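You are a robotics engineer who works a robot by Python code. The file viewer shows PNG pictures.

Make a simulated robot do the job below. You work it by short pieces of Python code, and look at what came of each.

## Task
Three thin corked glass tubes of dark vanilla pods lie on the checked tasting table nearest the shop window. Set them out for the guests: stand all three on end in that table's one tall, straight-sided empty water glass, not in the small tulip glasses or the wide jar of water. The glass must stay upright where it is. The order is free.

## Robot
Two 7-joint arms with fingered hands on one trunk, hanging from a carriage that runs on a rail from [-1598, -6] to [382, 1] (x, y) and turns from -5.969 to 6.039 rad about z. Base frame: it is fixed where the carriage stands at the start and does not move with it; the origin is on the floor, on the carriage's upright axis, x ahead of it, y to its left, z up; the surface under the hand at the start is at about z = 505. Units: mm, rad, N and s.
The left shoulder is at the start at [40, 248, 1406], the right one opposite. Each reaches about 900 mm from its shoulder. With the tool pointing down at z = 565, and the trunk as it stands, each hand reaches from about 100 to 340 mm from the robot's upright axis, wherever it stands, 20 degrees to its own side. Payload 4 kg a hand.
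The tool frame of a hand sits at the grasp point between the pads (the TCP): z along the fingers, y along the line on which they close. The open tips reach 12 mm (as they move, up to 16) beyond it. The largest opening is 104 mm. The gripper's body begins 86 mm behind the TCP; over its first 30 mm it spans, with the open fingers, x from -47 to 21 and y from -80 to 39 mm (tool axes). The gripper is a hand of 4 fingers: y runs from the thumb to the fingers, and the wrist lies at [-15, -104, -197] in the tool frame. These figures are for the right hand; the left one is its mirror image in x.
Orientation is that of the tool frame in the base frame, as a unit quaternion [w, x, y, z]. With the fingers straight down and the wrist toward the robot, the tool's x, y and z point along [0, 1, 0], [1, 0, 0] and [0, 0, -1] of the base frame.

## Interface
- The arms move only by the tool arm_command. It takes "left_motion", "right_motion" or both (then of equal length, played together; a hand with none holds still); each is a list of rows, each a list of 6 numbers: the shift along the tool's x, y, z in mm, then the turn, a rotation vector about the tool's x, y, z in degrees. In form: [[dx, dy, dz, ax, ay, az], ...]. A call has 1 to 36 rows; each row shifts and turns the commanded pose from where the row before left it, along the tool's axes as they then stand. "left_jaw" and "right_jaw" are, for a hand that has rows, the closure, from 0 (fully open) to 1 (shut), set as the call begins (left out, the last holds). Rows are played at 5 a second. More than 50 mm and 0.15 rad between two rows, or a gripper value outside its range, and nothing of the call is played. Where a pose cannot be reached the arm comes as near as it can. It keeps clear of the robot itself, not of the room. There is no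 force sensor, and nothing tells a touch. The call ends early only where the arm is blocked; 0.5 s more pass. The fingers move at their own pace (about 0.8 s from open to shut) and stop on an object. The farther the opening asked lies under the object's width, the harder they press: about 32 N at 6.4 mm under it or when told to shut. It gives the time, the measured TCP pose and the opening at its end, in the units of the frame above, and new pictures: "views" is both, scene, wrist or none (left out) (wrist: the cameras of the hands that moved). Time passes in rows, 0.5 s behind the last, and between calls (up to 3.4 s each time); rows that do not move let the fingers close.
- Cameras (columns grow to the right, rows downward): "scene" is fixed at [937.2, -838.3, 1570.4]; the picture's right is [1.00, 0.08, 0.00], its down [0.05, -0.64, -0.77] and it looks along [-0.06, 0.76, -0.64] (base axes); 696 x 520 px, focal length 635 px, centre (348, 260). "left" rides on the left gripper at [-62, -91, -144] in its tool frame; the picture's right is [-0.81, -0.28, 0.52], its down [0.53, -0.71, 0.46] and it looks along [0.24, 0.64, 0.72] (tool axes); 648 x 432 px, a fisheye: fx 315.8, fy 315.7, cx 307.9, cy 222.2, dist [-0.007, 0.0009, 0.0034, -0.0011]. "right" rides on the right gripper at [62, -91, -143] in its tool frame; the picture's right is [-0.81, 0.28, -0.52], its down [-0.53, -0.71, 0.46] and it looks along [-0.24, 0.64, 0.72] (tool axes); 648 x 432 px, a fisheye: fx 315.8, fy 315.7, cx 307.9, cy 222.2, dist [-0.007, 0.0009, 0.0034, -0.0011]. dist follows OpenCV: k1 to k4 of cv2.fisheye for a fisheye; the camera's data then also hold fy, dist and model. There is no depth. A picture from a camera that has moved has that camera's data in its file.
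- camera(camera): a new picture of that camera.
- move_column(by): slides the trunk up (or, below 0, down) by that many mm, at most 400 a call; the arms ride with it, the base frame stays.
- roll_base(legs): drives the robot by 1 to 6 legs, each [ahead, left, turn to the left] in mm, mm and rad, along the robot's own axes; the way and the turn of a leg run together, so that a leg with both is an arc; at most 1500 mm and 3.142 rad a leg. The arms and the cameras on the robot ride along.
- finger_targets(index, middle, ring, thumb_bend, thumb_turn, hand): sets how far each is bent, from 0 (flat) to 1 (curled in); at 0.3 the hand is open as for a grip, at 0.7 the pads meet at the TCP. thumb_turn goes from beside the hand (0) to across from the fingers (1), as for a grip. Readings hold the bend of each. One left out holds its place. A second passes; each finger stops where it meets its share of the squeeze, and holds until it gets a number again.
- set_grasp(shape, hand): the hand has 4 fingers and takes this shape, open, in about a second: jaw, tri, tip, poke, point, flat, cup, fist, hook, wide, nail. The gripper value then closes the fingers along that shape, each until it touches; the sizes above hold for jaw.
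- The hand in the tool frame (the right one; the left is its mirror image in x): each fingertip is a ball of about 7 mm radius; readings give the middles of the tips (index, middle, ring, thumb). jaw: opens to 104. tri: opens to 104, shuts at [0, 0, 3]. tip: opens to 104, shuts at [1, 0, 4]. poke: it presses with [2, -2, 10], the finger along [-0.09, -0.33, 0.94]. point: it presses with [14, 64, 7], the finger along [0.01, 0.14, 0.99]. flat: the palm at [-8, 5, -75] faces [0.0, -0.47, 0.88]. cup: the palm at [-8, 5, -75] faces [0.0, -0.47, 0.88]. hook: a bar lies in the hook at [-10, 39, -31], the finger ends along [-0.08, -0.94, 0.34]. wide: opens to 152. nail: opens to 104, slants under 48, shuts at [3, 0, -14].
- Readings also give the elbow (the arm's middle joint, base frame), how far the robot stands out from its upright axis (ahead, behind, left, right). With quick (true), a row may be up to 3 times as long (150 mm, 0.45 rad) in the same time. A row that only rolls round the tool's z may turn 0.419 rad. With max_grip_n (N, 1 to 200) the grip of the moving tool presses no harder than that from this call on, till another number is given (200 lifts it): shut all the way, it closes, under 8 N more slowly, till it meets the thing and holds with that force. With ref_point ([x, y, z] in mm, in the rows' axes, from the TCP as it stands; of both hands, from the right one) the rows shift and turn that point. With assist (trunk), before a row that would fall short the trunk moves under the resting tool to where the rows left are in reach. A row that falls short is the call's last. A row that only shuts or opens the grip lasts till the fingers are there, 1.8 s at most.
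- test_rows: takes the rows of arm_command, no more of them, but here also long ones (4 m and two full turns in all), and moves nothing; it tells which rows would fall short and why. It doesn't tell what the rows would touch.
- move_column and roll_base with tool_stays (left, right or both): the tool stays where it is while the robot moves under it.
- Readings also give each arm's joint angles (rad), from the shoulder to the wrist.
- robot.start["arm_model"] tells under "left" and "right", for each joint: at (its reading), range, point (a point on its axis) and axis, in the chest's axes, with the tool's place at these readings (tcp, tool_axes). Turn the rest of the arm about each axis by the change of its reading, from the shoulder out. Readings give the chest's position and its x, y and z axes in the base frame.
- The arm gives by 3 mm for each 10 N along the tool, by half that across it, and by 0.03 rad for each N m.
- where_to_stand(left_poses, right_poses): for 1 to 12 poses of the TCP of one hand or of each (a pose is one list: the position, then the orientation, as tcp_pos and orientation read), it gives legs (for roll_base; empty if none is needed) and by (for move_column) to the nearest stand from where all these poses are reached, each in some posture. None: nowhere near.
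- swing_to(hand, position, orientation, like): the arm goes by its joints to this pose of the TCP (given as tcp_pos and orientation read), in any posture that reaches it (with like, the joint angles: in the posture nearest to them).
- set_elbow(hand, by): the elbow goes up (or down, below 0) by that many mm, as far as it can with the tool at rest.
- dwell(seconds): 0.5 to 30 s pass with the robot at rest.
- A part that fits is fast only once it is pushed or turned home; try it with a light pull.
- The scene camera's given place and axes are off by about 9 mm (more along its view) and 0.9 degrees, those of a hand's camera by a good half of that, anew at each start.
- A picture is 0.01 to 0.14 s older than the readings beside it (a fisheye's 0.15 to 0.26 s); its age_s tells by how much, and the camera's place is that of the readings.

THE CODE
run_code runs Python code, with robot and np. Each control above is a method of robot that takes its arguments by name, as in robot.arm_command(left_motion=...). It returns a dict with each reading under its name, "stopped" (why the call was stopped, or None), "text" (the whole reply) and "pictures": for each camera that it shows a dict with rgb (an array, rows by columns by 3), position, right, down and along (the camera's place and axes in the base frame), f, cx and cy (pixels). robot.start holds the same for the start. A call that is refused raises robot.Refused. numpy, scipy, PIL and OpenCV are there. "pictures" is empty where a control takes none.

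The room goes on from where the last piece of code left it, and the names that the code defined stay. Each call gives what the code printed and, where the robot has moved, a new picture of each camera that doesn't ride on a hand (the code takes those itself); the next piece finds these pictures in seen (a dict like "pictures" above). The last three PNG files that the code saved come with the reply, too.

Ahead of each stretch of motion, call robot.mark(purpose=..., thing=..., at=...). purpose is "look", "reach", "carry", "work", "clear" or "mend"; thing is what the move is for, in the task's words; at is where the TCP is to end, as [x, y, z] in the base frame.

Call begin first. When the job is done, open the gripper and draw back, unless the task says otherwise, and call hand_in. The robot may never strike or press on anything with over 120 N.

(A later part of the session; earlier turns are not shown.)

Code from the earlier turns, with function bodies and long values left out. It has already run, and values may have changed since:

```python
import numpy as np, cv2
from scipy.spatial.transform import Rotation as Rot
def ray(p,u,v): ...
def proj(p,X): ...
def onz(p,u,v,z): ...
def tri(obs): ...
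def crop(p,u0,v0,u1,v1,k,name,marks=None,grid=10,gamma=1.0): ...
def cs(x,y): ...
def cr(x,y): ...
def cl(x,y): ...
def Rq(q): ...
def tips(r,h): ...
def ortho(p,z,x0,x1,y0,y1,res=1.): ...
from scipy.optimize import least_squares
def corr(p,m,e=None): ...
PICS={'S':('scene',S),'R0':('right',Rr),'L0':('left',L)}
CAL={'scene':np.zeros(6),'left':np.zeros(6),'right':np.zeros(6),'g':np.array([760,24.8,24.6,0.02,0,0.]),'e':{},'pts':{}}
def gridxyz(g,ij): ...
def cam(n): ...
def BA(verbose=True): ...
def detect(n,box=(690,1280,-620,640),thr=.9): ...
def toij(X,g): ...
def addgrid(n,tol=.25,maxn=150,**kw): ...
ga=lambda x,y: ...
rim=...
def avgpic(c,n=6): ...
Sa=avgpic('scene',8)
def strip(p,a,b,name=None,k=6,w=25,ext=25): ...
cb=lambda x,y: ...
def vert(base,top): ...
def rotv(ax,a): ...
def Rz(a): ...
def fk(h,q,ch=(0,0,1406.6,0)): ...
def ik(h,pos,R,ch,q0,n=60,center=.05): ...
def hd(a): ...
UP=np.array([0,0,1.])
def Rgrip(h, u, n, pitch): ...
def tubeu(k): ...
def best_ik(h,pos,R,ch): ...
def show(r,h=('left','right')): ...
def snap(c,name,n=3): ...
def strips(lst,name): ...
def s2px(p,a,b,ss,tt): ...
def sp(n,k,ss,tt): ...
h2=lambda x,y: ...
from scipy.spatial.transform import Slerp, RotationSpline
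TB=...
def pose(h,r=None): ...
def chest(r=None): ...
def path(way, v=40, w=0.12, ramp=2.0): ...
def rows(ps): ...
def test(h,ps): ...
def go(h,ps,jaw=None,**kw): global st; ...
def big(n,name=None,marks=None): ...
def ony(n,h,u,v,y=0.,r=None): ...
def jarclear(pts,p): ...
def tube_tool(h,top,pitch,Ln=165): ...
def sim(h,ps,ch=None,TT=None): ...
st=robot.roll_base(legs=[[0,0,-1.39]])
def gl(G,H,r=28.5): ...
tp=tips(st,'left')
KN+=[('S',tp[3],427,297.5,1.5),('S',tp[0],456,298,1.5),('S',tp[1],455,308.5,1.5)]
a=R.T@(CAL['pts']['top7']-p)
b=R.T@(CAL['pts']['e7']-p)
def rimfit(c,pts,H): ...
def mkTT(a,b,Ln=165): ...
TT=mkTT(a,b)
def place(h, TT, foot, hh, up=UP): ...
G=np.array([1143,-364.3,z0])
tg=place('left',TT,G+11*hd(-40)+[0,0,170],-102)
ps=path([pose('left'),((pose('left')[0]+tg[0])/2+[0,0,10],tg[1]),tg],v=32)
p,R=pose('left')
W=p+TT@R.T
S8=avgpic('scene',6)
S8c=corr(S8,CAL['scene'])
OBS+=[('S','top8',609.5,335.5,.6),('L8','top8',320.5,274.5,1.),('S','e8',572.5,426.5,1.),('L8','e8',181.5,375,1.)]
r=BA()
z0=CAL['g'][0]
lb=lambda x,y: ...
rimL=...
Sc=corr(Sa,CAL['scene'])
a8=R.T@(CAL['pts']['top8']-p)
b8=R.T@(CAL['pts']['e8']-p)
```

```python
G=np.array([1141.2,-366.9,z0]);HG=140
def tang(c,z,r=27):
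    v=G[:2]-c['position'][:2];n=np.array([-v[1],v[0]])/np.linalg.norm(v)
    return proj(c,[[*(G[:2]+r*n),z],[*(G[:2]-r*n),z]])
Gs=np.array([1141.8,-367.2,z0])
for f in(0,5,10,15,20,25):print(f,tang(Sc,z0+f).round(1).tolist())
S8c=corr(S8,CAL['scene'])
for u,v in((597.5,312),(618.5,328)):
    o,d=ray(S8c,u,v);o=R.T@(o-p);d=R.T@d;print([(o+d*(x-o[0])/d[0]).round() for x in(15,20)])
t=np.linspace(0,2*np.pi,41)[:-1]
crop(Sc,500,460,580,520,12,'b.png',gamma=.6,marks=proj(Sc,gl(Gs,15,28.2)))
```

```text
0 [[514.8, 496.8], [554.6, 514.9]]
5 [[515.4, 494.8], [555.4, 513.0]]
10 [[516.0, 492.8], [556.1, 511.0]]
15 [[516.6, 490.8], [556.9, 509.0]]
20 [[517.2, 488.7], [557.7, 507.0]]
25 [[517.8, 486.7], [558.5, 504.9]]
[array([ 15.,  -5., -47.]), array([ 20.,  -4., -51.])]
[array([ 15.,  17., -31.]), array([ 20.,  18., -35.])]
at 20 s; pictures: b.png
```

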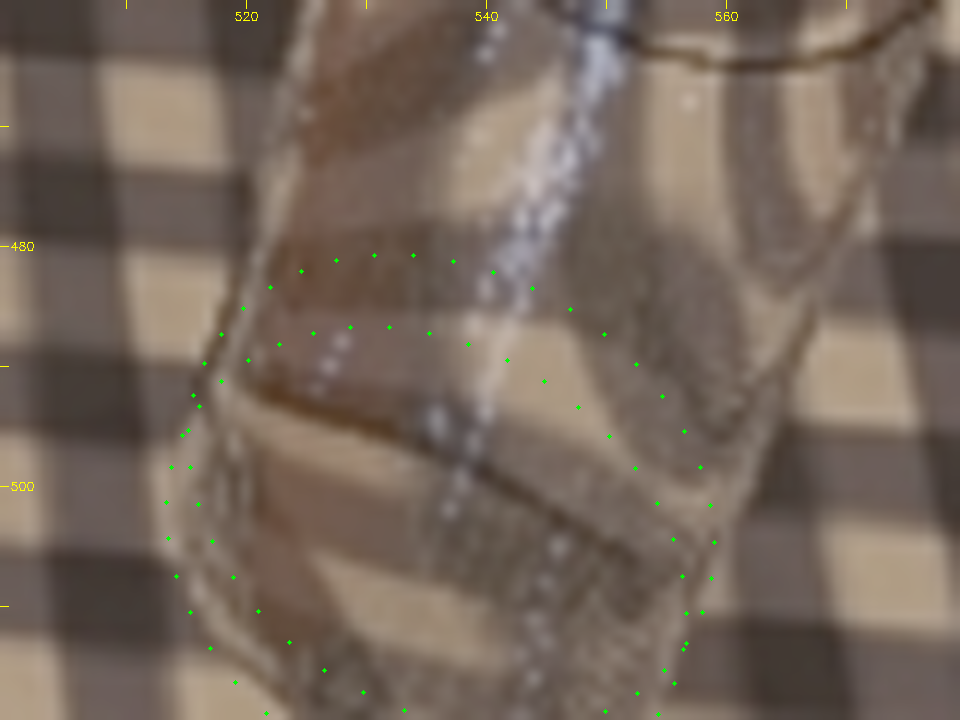

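```python
TT=mkTT(np.array([-16.2,1,1.5]),np.array([135.5,-2.6,31.5]),162)
slot1=G+13*hd(-40)
tg=place('left',TT,slot1+[0,0,25],-102)
mid=place('left',TT,slot1+[0,0,145],-102)
ps=path([pose('left'),mid,tg],v=18);sim('left',ps[::3]+[ps[-1]],TT=TT);test('left',ps)
robot.mark(purpose='carry',thing='vanilla tube from the paper into the tall water glass',at=(tg[0]-[0,0,10]).round().tolist())
go('left',ps)
def look(h,n,TT):
    global Sn
    snap(h,n,4);p,R=pose(h);W=p+TT@R.T;print('tube',W.round(1))
    Sn=corr(avgpic('scene',6),CAL['scene'])
    crop(Sn,490,370,630,520,7,'a.png',gamma=.6,marks=proj(Sn,W))
    if h=='left':crop(cam(n),110,230,370,432,4,'b.png',gamma=.7,marks=proj(cam(n),W))
    else:crop(cam(n),240,200,520,432,4,'b.png',gamma=.7,marks=proj(cam(n),W))
look('left','L9',TT)
```

```text
[1153. -368. 1088.] end [1151. -371.  942.] wrist [1092. -154. 1112.] elb [ 916.  100. 1282.] err 0.0 mg 0.60 [-0.55  1.15  0.17  1.33  1.1   0.33  1.61]
[1152. -371. 1055.] end [1151. -375.  909.] wrist [1091. -156. 1076.] elb [ 913.   83. 1265.] err 0.0 mg 0.76 [-0.39  1.12 -0.03  1.22  1.06  0.41  1.64]
[1152. -371. 1006.] end [1151. -375.  859.] wrist [1091. -156. 1027.] elb [ 904.   56. 1239.] err 0.0 mg 0.98 [-0.17  1.06 -0.26  1.03  0.95  0.51  1.72]
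[1152. -371.  956.] end [1151. -375.  810.] wrist [1091. -156.  977.] elb [ 888.   17. 1209.] err 0.0 mg 0.72 [ 0.04  0.95 -0.46  0.76  0.81  0.62  1.84]
[1152. -371.  940.] end [1151. -375.  793.] wrist [1091. -156.  961.] elb [ 880.   -2. 1198.] err 0.0 mg 0.60 [ 0.13  0.9  -0.53  0.63  0.76  0.67  1.89]
11 rows: every row is in reach
left fingertips at the last pose, as now bent (base frame): [[1164.0, -378.0, 947.0], [1164.0, -375.0, 930.0], [1163.0, -301.0, 928.0], [1138.0, -370.0, 939.0]]
stopped None t 22.6 base [378.0, -0.6, -1.389] chest [378.6, 1.0, 1407.2]
left [1150.2, -369.1, 937.7] [0.406, 0.606, 0.48, -0.488] w 10.4 tri bend [0.64, 0.65, 1.0, 0.66, 1.0] 
   tips [[-8.4, 14.3, 4.1], [9.1, 12.9, 3.9], [24.4, -3.1, -66.8], [-0.3, -14.6, 2.7]] 
   q [0.112, 0.888, -0.48, 0.634, 0.717, 0.668, 1.901] elbow [876.5, -1.5, 1195.5]
   miss [-1.3  1.5 -2. ] [ 0.03 -0.02  0.14]
tube [[1149.8 -373.8  953.3]
 [1149.9 -373.7  791.3]]
at 23 s; pictures: scene, a.png, b.png
```

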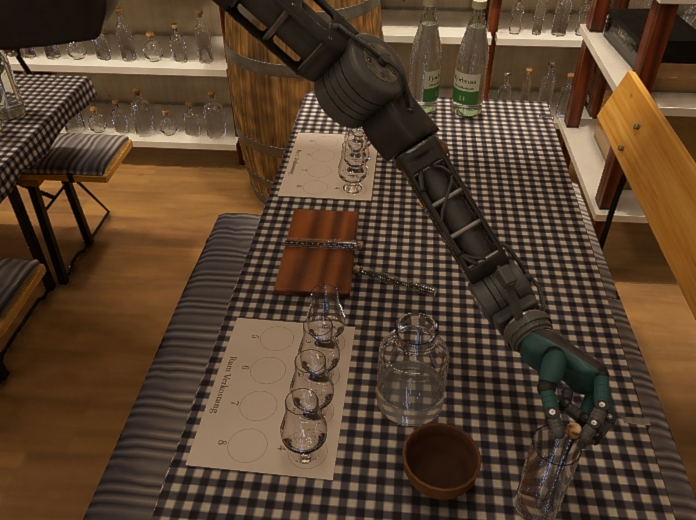

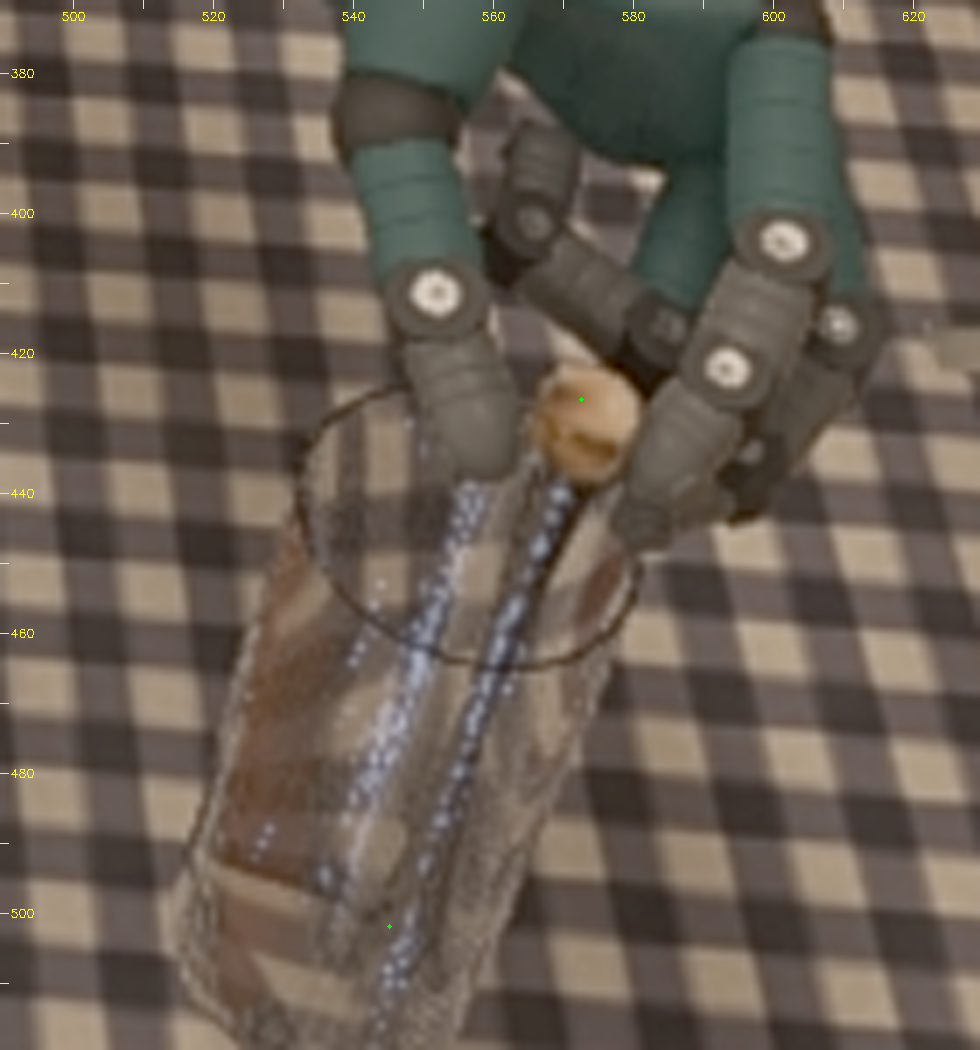

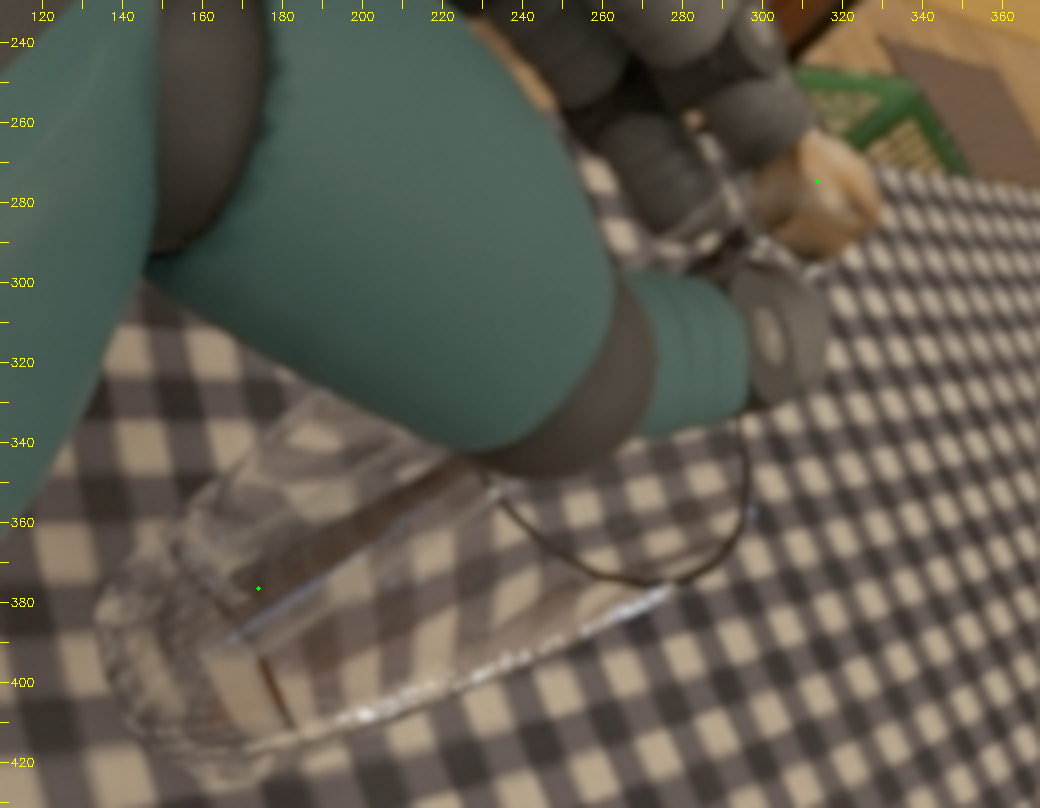

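```python
st9=st
p,R=pose('left')
go('left',path([(p,R),(p+[1.2,-1.2,-9],R)],v=3.5,ramp=1))
look('left','L10',TT)
def gridpose(n,box=(690,1300,-900,0)):
    # camera pose from the cloth alone
    X=detect(n,thr=.85,box=box);c=cam(n);uv=proj(c,X);ij=toij(X,CAL['g']);d=ij-np.round(ij)
    mo=np.angle(np.exp(2j*np.pi*d).mean(0))/2/np.pi;r=np.round(ij-mo);ok=(np.abs(ij-mo-r)<.2).all(1)&(np.linalg.norm(X-c['position'],axis=1)<700)
    Xg=gridxyz(CAL['g'],r[ok]);f=lambda e:(proj(corr(PICS[n][1],CAL[PICS[n][0]],e),Xg)-uv[ok]).ravel()
    e=least_squares(f,np.zeros(6),loss='soft_l1',f_scale=.5,x_scale=[1,1,1,.003,.003,.003]).x
    return corr(PICS[n][1],CAL[PICS[n][0]],e),e,ok.sum()
def truepose(n,h,r=None):
    c,e,k=gridpose(n);p,R=pose(h,r);c0=corr(PICS[n][1],CAL[PICS[n][0]]);dR=Rot.from_rotvec(e[3:]).as_matrix()
    return c['position']+dR@(p-c0['position']),dR@R,k
for n,r_ in(('L9',st9),('L10',st)):
    q=truepose(n,'left',r_);print(n,q[0].round(1),(q[0]+TT@q[1].T).round(1).tolist(),q[2])
```

```text
stopped None t 23.7 base [378.0, -0.6, -1.389] chest [378.6, 1.0, 1407.2]
left [1152.8, -370.4, 930.6] [0.407, 0.605, 0.479, -0.489] w 10.4 tri bend [0.64, 0.65, 1.0, 0.66, 1.0] 
   tips [[-8.4, 14.3, 4.1], [9.1, 12.9, 3.9], [24.4, -3.1, -66.8], [-0.3, -14.6, 2.7]] 
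   q [0.183, 0.852, -0.527, 0.525, 0.672, 0.71, 1.946] elbow [872.8, -20.0, 1188.6]
   miss [ 1.4 -0.1  1.9] [-0.23  0.02 -0.01]
tube [[1152.5 -375.   946.2]
 [1152.5 -375.5  784.2]]
L9 [1151.1 -368.4  936.7] [[1150.8, -373.1, 952.3], [1150.8, -372.5, 790.3]] 110
L10 [1153.3 -373.   932.3] [[1153.0, -377.7, 947.9], [1152.8, -377.6, 785.9]] 118
at 24 s; pictures: scene, a.png, b.png
```

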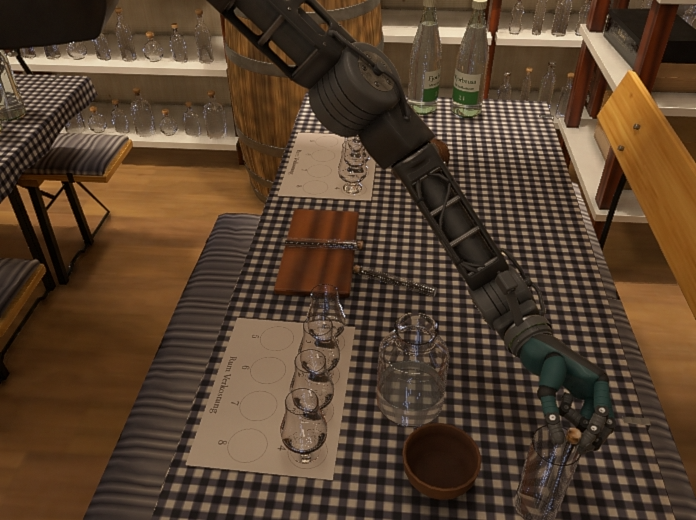

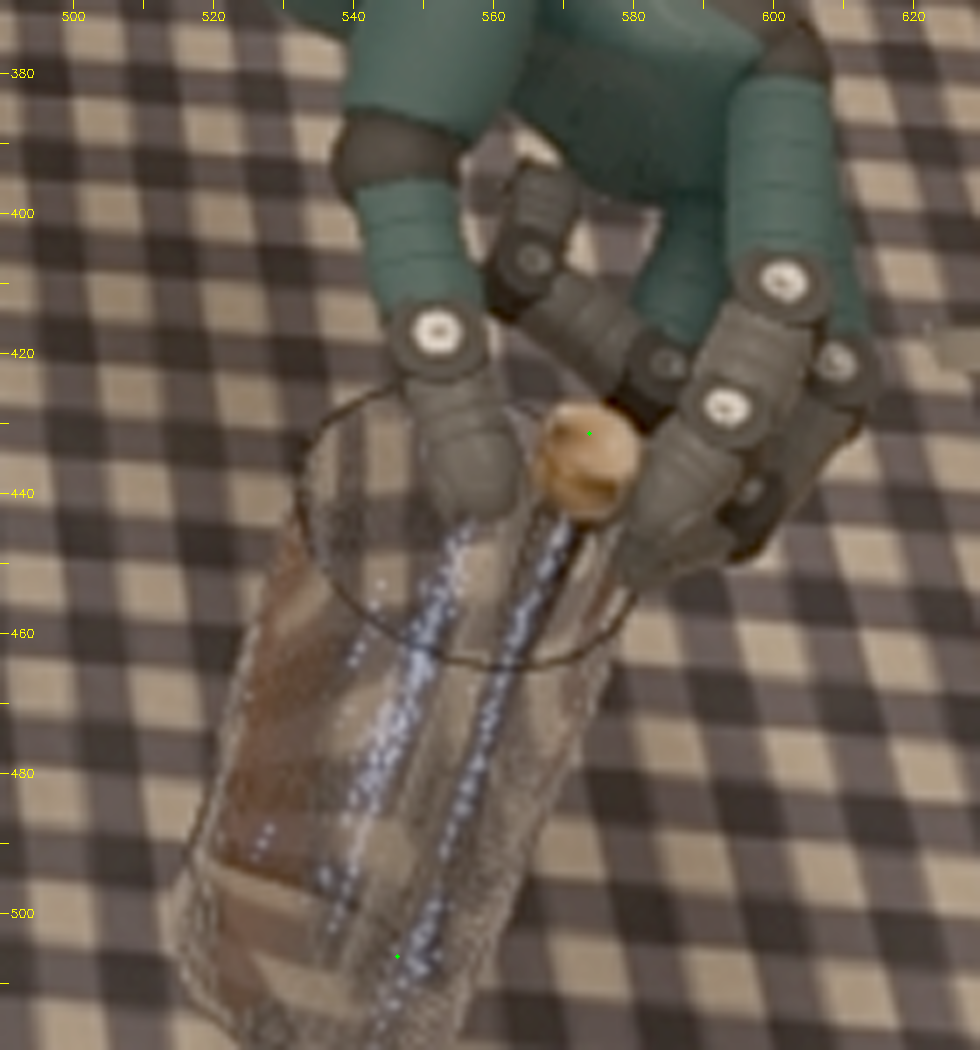

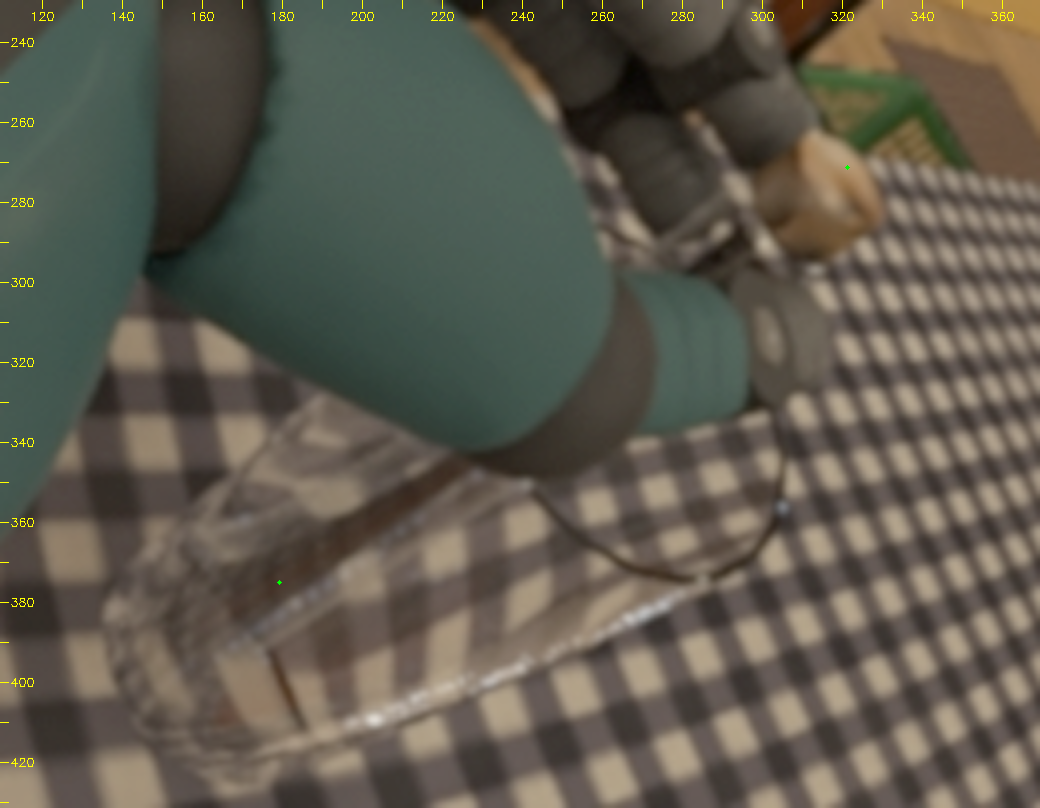

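```python
robot.mark(purpose='clear',thing='vanilla tube standing in the tall water glass',at=[1150,-330,1010])
p,R=pose('left')
go('left',[(p,R),(p+[0,0,1.],R)],jaw=1.0,max_grip_n=3)
p,R=pose('left')
go('left',[(p,R)]*3,jaw=.75)
look('left','L11',TT)
q=truepose('L11','left');print(q[0].round(1),(q[0]+TT@q[1].T).round(1).tolist(),q[2])
```

```text
stopped None t 24.4 base [378.0, -0.6, -1.389] chest [378.6, 1.0, 1407.2]
left [1152.2, -371.3, 932.4] [0.406, 0.605, 0.48, -0.488] w 10.0 tri bend [0.64, 0.65, 1.0, 0.66, 1.0] 
   tips [[-9.4, 13.3, 5.0], [7.8, 13.6, 3.9], [25.9, -4.8, -64.4], [0.8, -14.9, 2.6]] 
   q [0.176, 0.855, -0.522, 0.538, 0.679, 0.703, 1.941] elbow [873.5, -15.7, 1191.3]
   miss [-0.6 -0.9  0.8] [0.18 0.03 0.06]
stopped None t 25.7 base [378.0, -0.6, -1.389] chest [378.6, 1.0, 1407.2]
left [1152.3, -371.3, 932.6] [0.406, 0.606, 0.48, -0.488] w 26.0 tri bend [0.59, 0.59, 0.95, 0.59, 1.0] 
   tips [[-9.0, 21.1, 3.9], [8.2, 20.7, 3.7], [25.5, -6.3, -55.5], [0.2, -20.3, 2.4]] 
   q [0.176, 0.857, -0.522, 0.538, 0.679, 0.703, 1.941] elbow [873.5, -15.7, 1191.3]
   miss [0.1 0.  0.2] [ 0.05 -0.06 -0.06]
tube [[1151.9 -376.   948.2]
 [1152.  -375.9  786.2]]
[1151.6 -372.4  933.6] [[1151.3, -377.1, 949.2], [1151.3, -376.5, 787.2]] 115
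at 26 s; pictures: scene, a.png, b.png
```

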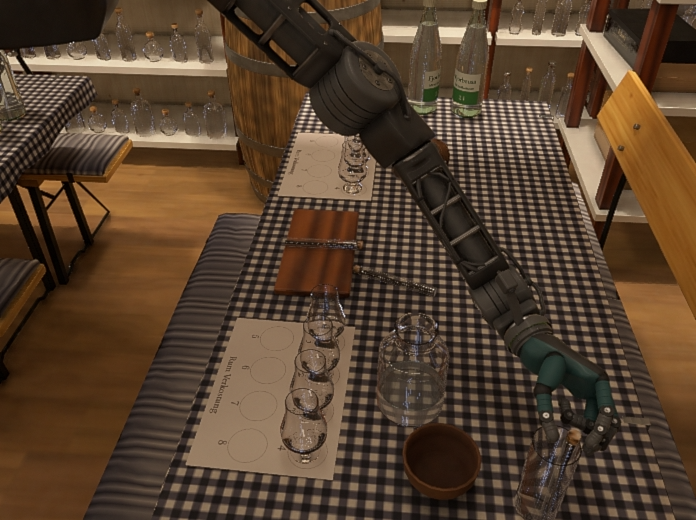

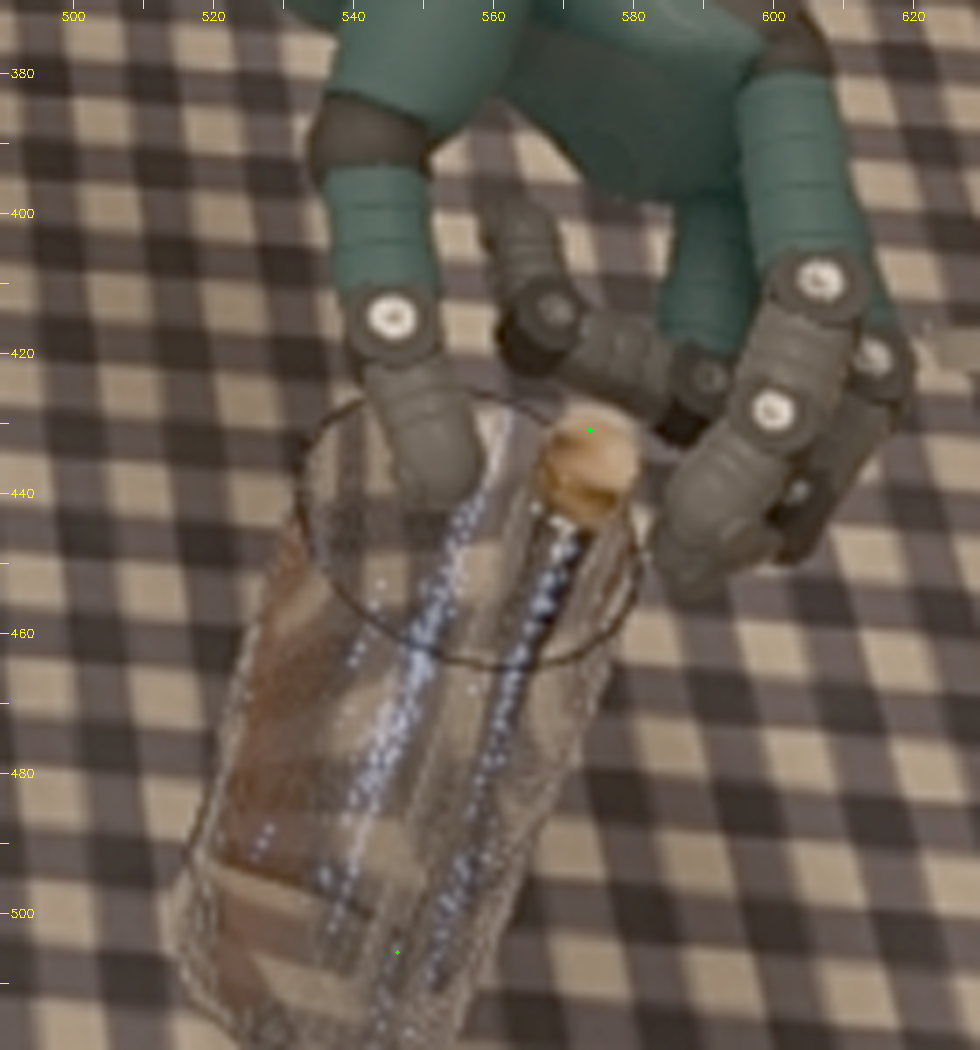

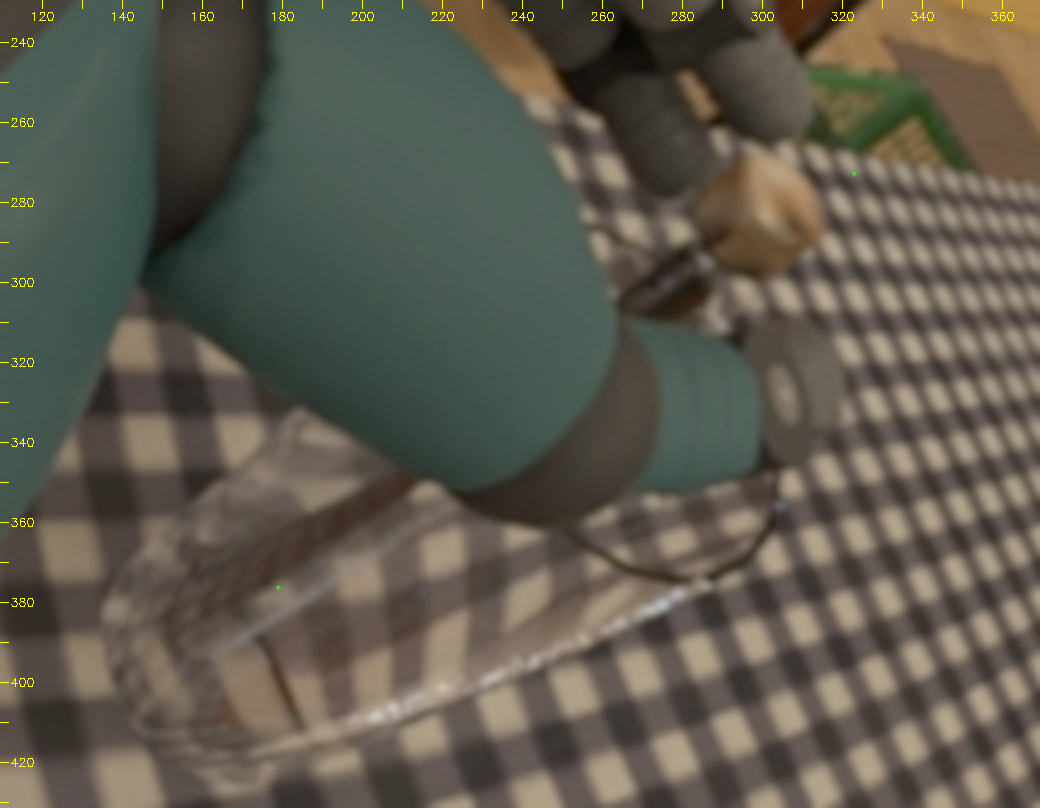

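```python
c11=gridpose('L11')[0];c10=gridpose('L10')[0]
print('now',tri([(Sn,574.2,434),(c11,306.5,279)]),tri([(Sn,574.2,434),(cam('L11'),306.5,279)]))
print('before',tri([(Sn,574.2,433.3),(c10,321.5,274.5)]),tri([(Sn,574.2,433.3),(cam('L10'),321.5,274.5)]))
crop(Sn,545,410,605,470,14,'a.png',gamma=.6)
```

```text
now (array([1153.8, -374.5,  940.4]), [0.6, 0.6]) (array([1154.4, -373.5,  939.2]), [0.4, 0.4])
before (array([1152. , -378.2,  946.9]), [0.2, 0.2]) (array([1152.3, -376.8,  944.8]), [0.6, 0.6])
at 26 s; pictures: a.png
```

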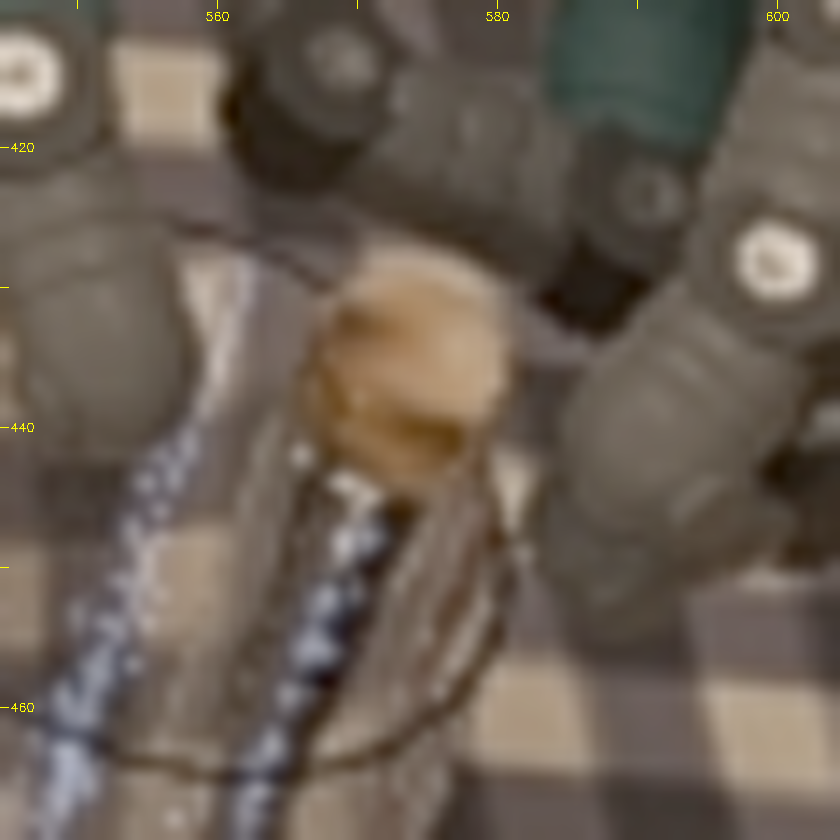

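```python
print(CAL['pts']['corkB'].round(1),CAL['pts']['b2'].round(1),CAL['pts']['b3'].round(1),CAL['pts']['corkC'].round(1))
TB['B']=(np.array([874,147.5,791.5]),np.array([719.1,148.3,791.5]))
RB=Rgrip('left',tubeu('B'),-UP,9);pB=TB['B'][0]-10*tubeu('B');pB[2]=794
p,R=pose('left');sl=Slerp([0,1],Rot.from_matrix([R,RB]));print(np.degrees((Rot.from_matrix(R).inv()*Rot.from_matrix(RB)).magnitude()))
f=lambda x:sl(x).as_matrix()
ps1=path([(p,R),(p+[0,0,14],R),(p+[2,12,45],R)],v=16,ramp=1.)
ps2=path([ps1[-1],(np.array([1130,-270,1030.]),f(.1)),(np.array([1010,-30,1000.]),f(.5)),(np.array([885,135,890.]),f(.93)),(pB+[0,0,55],RB)],v=42,w=.13)
ps=ps1+ps2[1:]
sim('left',ps);test('left',ps)
```

```text
[872.7 147.4 794.1] [859.9 275.6 781.6] [861.2  19.2 781.1] [871.1  91.6 780.2]
126.77070649754478
[1152. -371.  933.] end None wrist [1091. -157.  954.] elb [ 874.  -13. 1192.] err 0.0 mg 0.52 [ 0.16  0.86 -0.52  0.56  0.69  0.69  1.93]
[1152. -371.  941.] end None wrist [1091. -157.  962.] elb [ 879.   -2. 1197.] err 0.0 mg 0.60 [ 0.12  0.89 -0.49  0.63  0.72  0.66  1.9 ]
[1153. -370.  956.] end None wrist [1091. -156.  978.] elb [ 887.   18. 1207.] err 0.0 mg 0.72 [ 0.03  0.94 -0.43  0.76  0.78  0.61  1.85]
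[1154. -364.  971.] end None wrist [1092. -150.  992.] elb [ 893.   35. 1218.] err 0.0 mg 0.82 [-0.05  0.99 -0.37  0.86  0.84  0.58  1.81]
[1154. -359.  978.] end None wrist [1093. -145.  999.] elb [ 896.   43. 1223.] err 0.0 mg 0.86 [-0.1   1.01 -0.34  0.9   0.87  0.58  1.8 ]
[1153. -351.  984.] end None wrist [1089. -138. 1008.] elb [ 899.   59. 1231.] err 0.0 mg 0.95 [-0.19  1.03 -0.27  0.99  0.93  0.54  1.74]
[1147. -327. 1003.] end None wrist [1076. -118. 1037.] elb [ 903.   99. 1255.] err 0.0 mg 0.68 [-0.47  1.07 -0.03  1.2   1.12  0.45  1.58]
[1137. -293. 1025.] end None wrist [1057.  -90. 1072.] elb [ 889.  149. 1270.] err 0.0 mg 0.37 [-0.78  1.01  0.31  1.43  1.3   0.3   1.37]
[1125. -255. 1030.] end None wrist [1034.  -62. 1095.] elb [ 809.  187. 1204.] err 0.0 mg 0.43 [-0.72  0.64  0.62  1.6   1.37 -0.11  0.97]
[1110. -219. 1028.] end None wrist [1009.  -39. 1114.] elb [ 740.  186. 1159.] err 0.0 mg 0.52 [-0.64  0.38  0.81  1.75  0.98 -0.41  1.15]
[1093. -181. 1025.] end None wrist [ 984.  -17. 1131.] elb [ 700.  192. 1149.] err 0.0 mg 0.51 [-0.64  0.25  0.89  1.88  0.8  -0.58  1.27]
[1075. -144. 1021.] end None wrist [ 960.    2. 1146.] elb [ 667.  198. 1146.] err 0.0 mg 0.49 [-0.67  0.14  0.95  1.99  0.68 -0.72  1.35]
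[1056. -108. 1016.] end None wrist [ 938.   18. 1158.] elb [ 638.  204. 1148.] err 0.0 mg 0.44 [-0.69  0.06  1.    2.08  0.6  -0.85  1.42]
[1036.  -74. 1009.] end None wrist [ 919.   31. 1169.] elb [ 614.  208. 1152.] err 0.0 mg 0.36 [-0.72 -0.02  1.03  2.15  0.52 -0.97  1.48]
[1018.  -42. 1003.] end None wrist [ 904.   40. 1177.] elb [ 596.  210. 1156.] err 0.0 mg 0.30 [-0.74 -0.07  1.04  2.21  0.46 -1.08  1.53]
[1000.  -15.  996.] end None wrist [ 892.   45. 1182.] elb [ 582.  212. 1159.] err 0.0 mg 0.26 [-0.75 -0.11  1.05  2.25  0.39 -1.19  1.58]
[983.  12. 987.] end None wrist [ 883.   48. 1184.] elb [ 572.  212. 1162.] err 0.0 mg 0.24 [-0.76 -0.15  1.05  2.27  0.33 -1.29  1.63]
[966.  38. 975.] end None wrist [ 877.   51. 1180.] elb [ 564.  213. 1164.] err 0.0 mg 0.23 [-0.77 -0.17  1.05  2.28  0.27 -1.39  1.68]
[949.  63. 962.] end None wrist [ 874.   53. 1172.] elb [ 559.  212. 1165.] err 0.0 mg 0.22 [-0.78 -0.18  1.03  2.27  0.21 -1.47  1.72]
[933.  86. 946.] end None wrist [ 872.   53. 1159.] elb [ 556.  211. 1165.] err 0.0 mg 0.21 [-0.78 -0.19  1.01  2.24  0.15 -1.55  1.76]
[916. 106. 928.] end None wrist [ 872.   53. 1141.] elb [ 556.  209. 1163.] err 0.0 mg 0.21 [-0.77 -0.19  0.99  2.2   0.09 -1.63  1.81]
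[899. 124. 907.] end None wrist [ 874.   51. 1118.] elb [ 558.  204. 1159.] err 0.0 mg 0.22 [-0.75 -0.19  0.96  2.13  0.03 -1.7   1.86]
[881. 138. 884.] end None wrist [ 876.   48. 1089.] elb [ 563.  197. 1152.] err 0.0 mg 0.23 [-0.72 -0.17  0.93  2.05 -0.03 -1.76  1.91]
[868. 145. 858.] end None wrist [ 879.   44. 1058.] elb [ 568.  188. 1144.] err 0.0 mg 0.22 [-0.68 -0.16  0.91  1.95 -0.07 -1.79  1.96]
[864. 148. 849.] end None wrist [ 879.   43. 1046.] elb [ 571.  185. 1141.] err 0.0 mg 0.21 [-0.67 -0.15  0.9   1.91 -0.08 -1.79  1.97]
24 rows: every row is in reach
left fingertips at the last pose, as now bent (base frame): [[876.0, 169.0, 841.0], [859.0, 170.0, 844.0], [851.0, 142.0, 906.0], [867.0, 128.0, 844.0]]
at 26 s; pictures: scene
```

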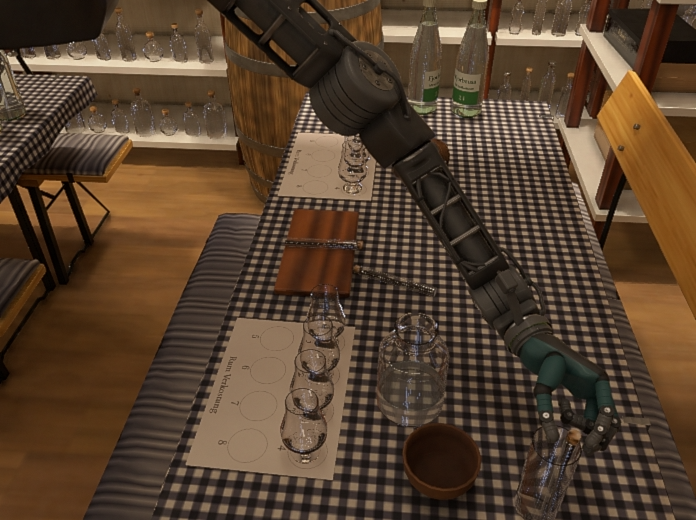

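```python
ps1=path([(p,R),(p+[1,0,14],R),(p+[3,12,45],R)],v=16,ramp=1.)
ps2=path([ps1[-1],(np.array([1130,-270,1025.]),f(.1)),(np.array([1010,-30,985.]),f(.5)),(np.array([885,135,885.]),f(.93)),(pB+[0,0,55],RB)],v=42,w=.13,ramp=1.5)
ps=ps1+ps2[1:]
robot.mark(purpose='reach',thing='vanilla tube on the wooden board',at=pB.round().tolist())
go('left',ps)
snap('left','L12');big('L12',marks=np.r_[tips(st,'left'),[TB['B'][0],TB['B'][1]]])
Sn=corr(avgpic('scene',6),CAL['scene']);crop(Sn,490,400,620,520,8,'a.png',gamma=.6)
```

```text
stopped None t 31.3 base [378.0, -0.6, -1.389] chest [378.6, 1.0, 1407.1]
left [864.6, 148.7, 848.2] [-0.079, 0.005, 0.997, 0.0] w 26.0 tri bend [0.59, 0.59, 0.95, 0.59, 1.0] 
   tips [[-9.0, 21.1, 3.9], [8.1, 20.4, 4.4], [25.5, -6.3, -55.5], [0.2, -20.3, 2.4]] 
   q [-0.848, 0.012, 0.735, 1.908, 0.143, -1.78, 2.201] elbow [612.5, 234.3, 1178.1]
   miss [ 0.6  1.1 -0.8] [-0.04  0.06 -0.28]
at 31 s; pictures: scene, L12.png, a.png
```

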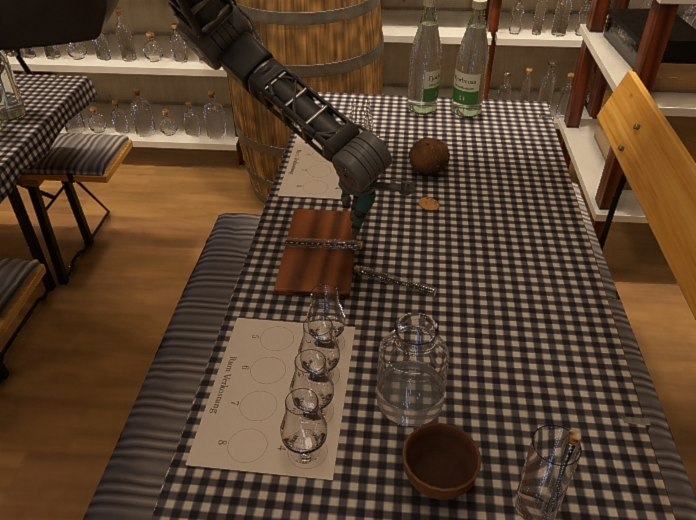

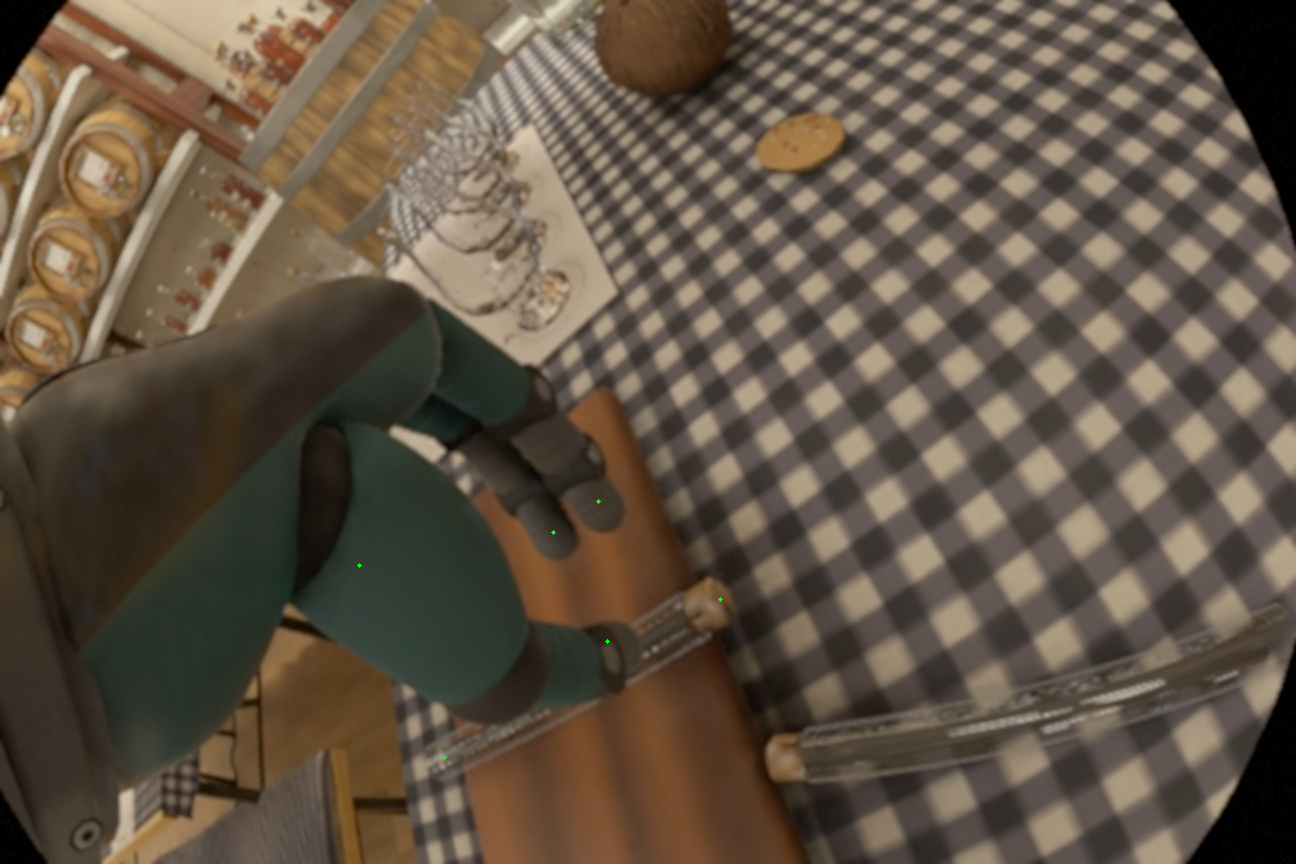

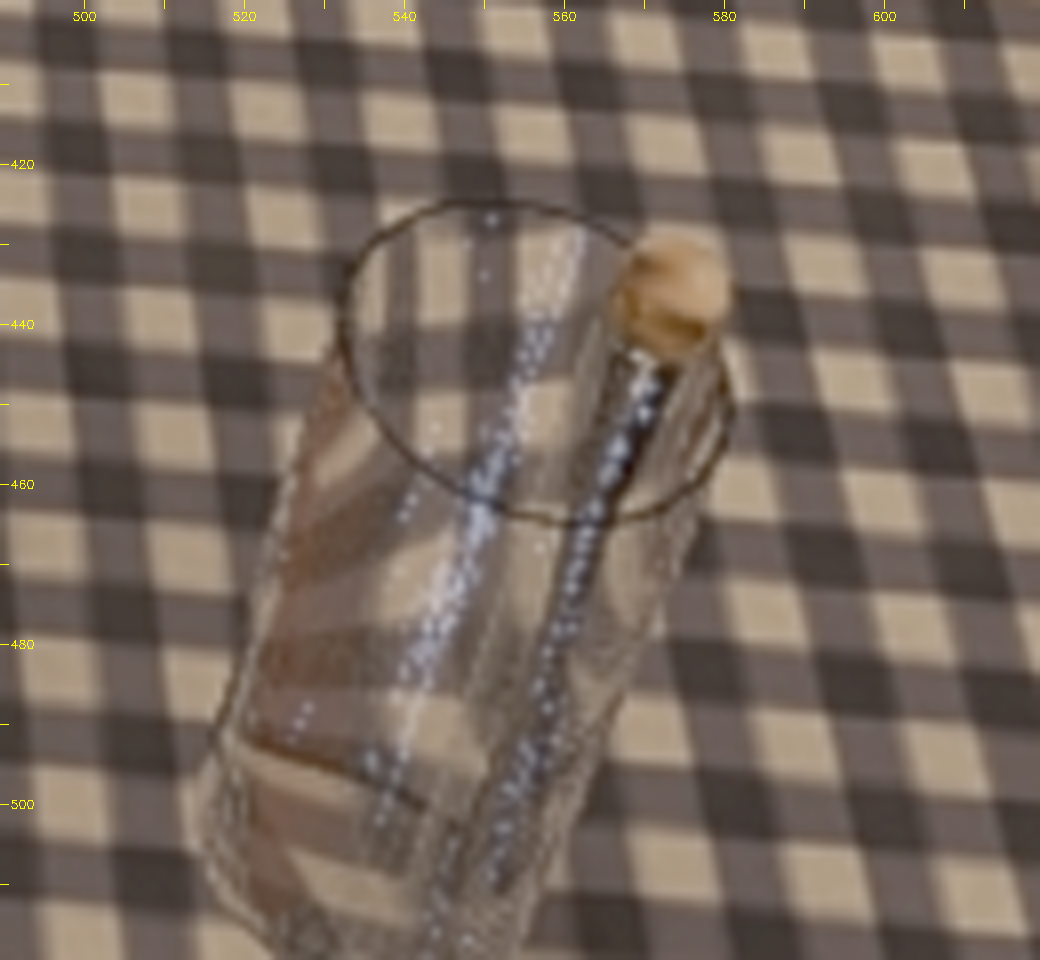

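```python
addgrid('L12',thr=.88)
OBS+=[('L12','corkB',*h2(711,604),.7),('L12','corkC',*h2(787,757),.7),('L12','cookie',*h2(801,143),1.),('L12','p2',*h2(618,292),1.)]
for n in('L9','L10','L11'): addgrid(n,thr=.86,box=(690,1300,-900,0),maxn=60)
r=BA();z0=CAL['g'][0];print({k:v.round(4) for k,v in CAL['e'].items() if k in('L12','L2','L9','L10','L11')})
for k in('corkB','corkC','b2','b3'):print(k,CAL['pts'][k].round(1))
print([(o[0],o[1],tuple((r['obs'][2*i:2*i+2]*o[4]).round(1).tolist())) for i,o in enumerate(OBS) if o[1] in('corkB','corkC')])
TB['C']=(np.array([871.1,91.6,778.5]),np.array([1017,37,778.5]))
strips([(cam('L12'),'B'),(cam('L2'),'B'),(cam('L12'),'C'),(cam('R1'),'C')],'a.png')
```

```text
L12 141 132 offset [-0.8  0.3]
L9 110 60 offset [ 0.1 -5.3]
L10 118 60 offset [1.1 2.5]
L11 114 60 offset [1.4 0.4]
scene [-3.5913  2.5724  9.9741  0.0086 -0.004   0.0017]
left [ 5.326  -1.5273 11.5195 -0.0012  0.0033 -0.0135]
right [ 0.8195  9.215  -4.7773 -0.0033  0.0051  0.0075]
g [767.9926  24.4817  24.4158  -0.0252   6.4417   8.0056]
{'prior': 0.85, 'e': 0.85, 'obs': 0.69, 'kn': 0.65, 'flat': 0.27, 'gS': 0.53, 'gR0': 0.32, 'gL0': 0.12, 'gL1': 0.26, 'gR1': 0.49, 'gL2': 0.25, 'gL7': 0.27, 'gR7': 0.15, 'gL8': 0.34, 'gL12': 0.4, 'gL9': 0.19, 'gL10': 0.21, 'gL11': 0.17}
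sd [1.17  0.994 1.278 0.001 0.001 0.001 0.457 0.576 0.554 0.001 0.001 0.001 0.834 0.765 0.758 0.002 0.002 0.002 0.567 0.028 0.024 0.001 0.511 0.424]
{'L2': array([-0.2713, -0.9082,  0.1823, -0.0007, -0.0009, -0.0018]), 'L9': array([ 0.505 ,  0.7663, -0.46  ,  0.0035, -0.0008,  0.0001]), 'L10': array([-0.0689, -1.686 ,  0.3425,  0.0003,  0.0005, -0.0011]), 'L11': array([-0.441 , -0.4386,  0.1191,  0.0005,  0.0009, -0.0006]), 'L12': array([ 0.1143,  1.7167,  0.3823, -0.0051, -0.0022, -0.0025])}
corkB [872.4 147.7 794.4]
corkC [870.3  92.9 780.9]
b2 [860.  275.6 781.4]
b3 [861.4  19.3 780.8]
[('R0', 'corkB', (-0.4, 1.0)), ('L0', 'corkB', (0.9, 0.6)), ('R0', 'corkC', (-0.2, -0.6)), ('L0', 'corkC', (-0.4, 0.2)), ('S', 'corkB', (0.3, -0.2)), ('L1', 'corkB', (1.1, 1.7)), ('R1', 'corkB', (-0.7, -0.5)), ('S', 'corkC', (0.3, -1.0)), ('L1', 'corkC', (0.5, 0.8)), ('R1', 'corkC', (-1.2, -0.4)), ('L2', 'corkB', (-0.2, -2.7)), ('L12', 'corkB', (0.2, 0.2)), ('L12', 'corkC', (0.6, 0.7))]
at 31 s; pictures: a.png
```

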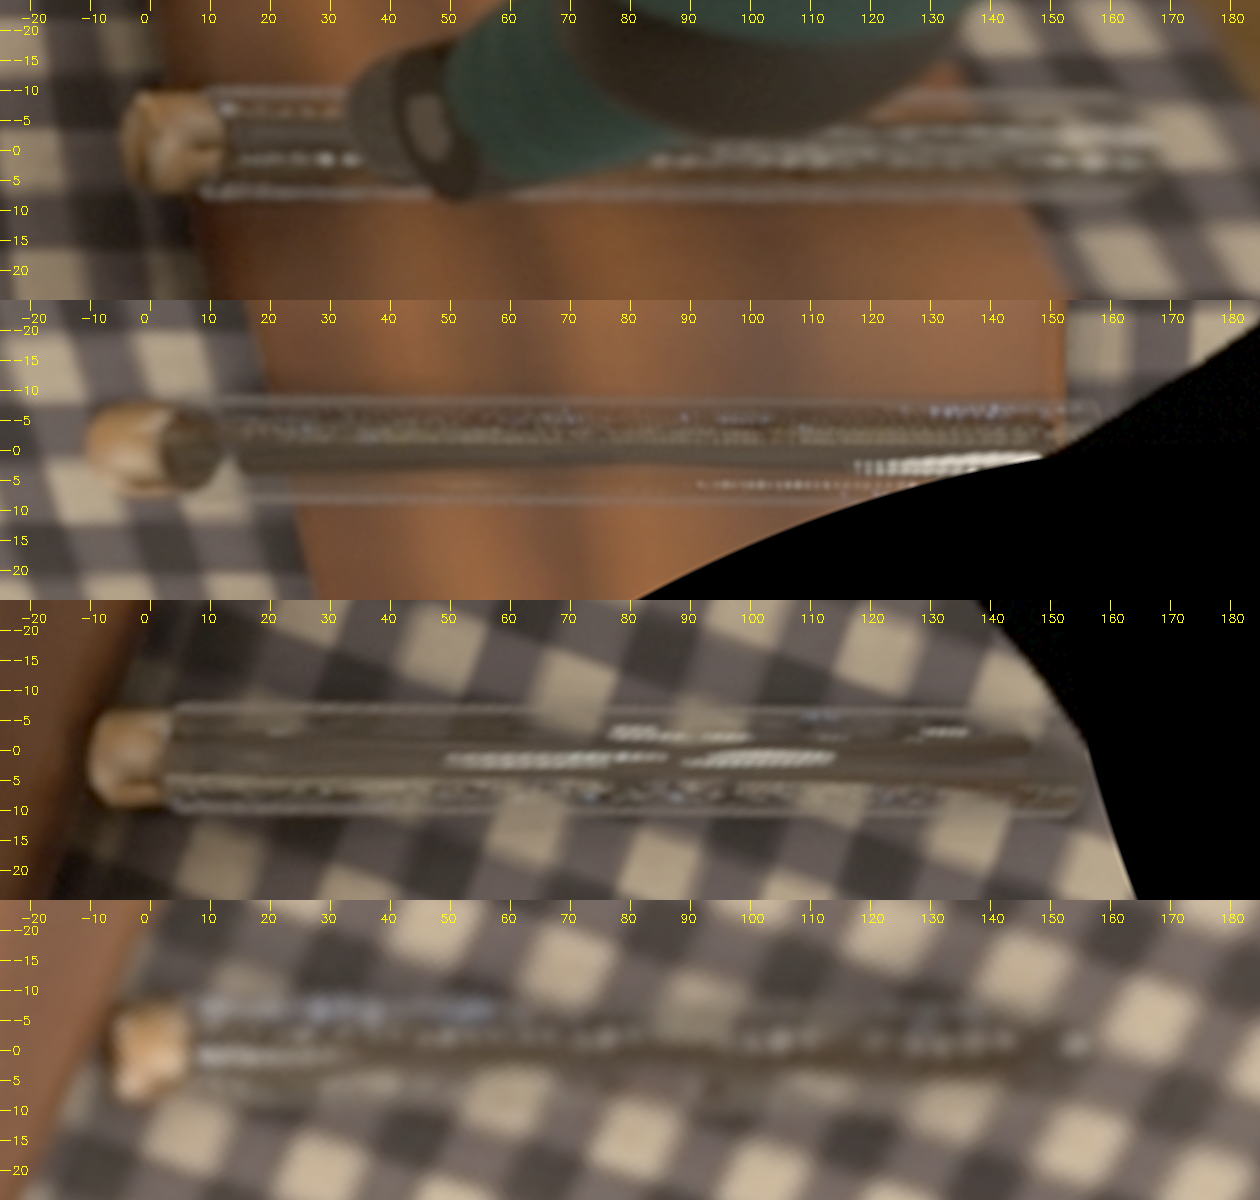

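```python
def vpose(n,h,r=None):
    e=CAL['e'][n];p,R=pose(h,r);c0=corr(PICS[n][1],CAL[PICS[n][0]]);dR=Rot.from_rotvec(e[3:]).as_matrix()
    return c0['position']+e[:3]+dR@(p-c0['position']),dR@R
p,R=vpose('L12','left');print(p.round(1))
TB['B']=(np.array([872.5,148.2,792.7]),np.array([719.1,148.6,792.7]))
pB=np.array([863.3,148.2,794.3])
go('left',path([(p,R),(pB+[0,0,22],RB),(pB,RB)],v=16),jaw=.68)
snap('left','L13');print(tips(st,'left').round(1))
q=truepose2=None
c13,e,k=gridpose('L13',box=(690,1280,-100,600));CAL['e']['L13']=e;print(vpose('L13','left')[0].round(1),k)
crop(cam('L13'),200,180,420,400,5,'b.png',gamma=.7,marks=proj(cam('L13'),np.r_[tips(st,'left'),[TB['B'][0],TB['B'][1]]]))
```

```text
[865.2 150.  848. ]
stopped None t 33.0 base [378.0, -0.6, -1.389] chest [379.2, 1.8, 1408.0]
left [866.2, 147.7, 796.2] [-0.079, 0.001, 0.997, -0.001] w 33.6 tri bend [0.57, 0.58, 0.95, 0.57, 1.0] 
   tips [[-8.9, 24.7, 4.1], [8.8, 23.5, 3.5], [25.5, -6.3, -55.5], [2.5, -24.5, 4.1]] 
   q [-0.806, 0.084, 0.646, 1.723, 0.166, -1.663, 2.281] elbow [635.9, 224.3, 1163.5]
   miss [ 2.9 -0.5  1.9] [-0.12  0.06  0.19]
[[874.4 172.4 790.7]
 [857.  171.2 794.1]
 [849.7 141.6 855. ]
 [863.  123.2 792.6]]
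[866.3 149.1 797.3] 104
at 33 s; pictures: scene, b.png
```

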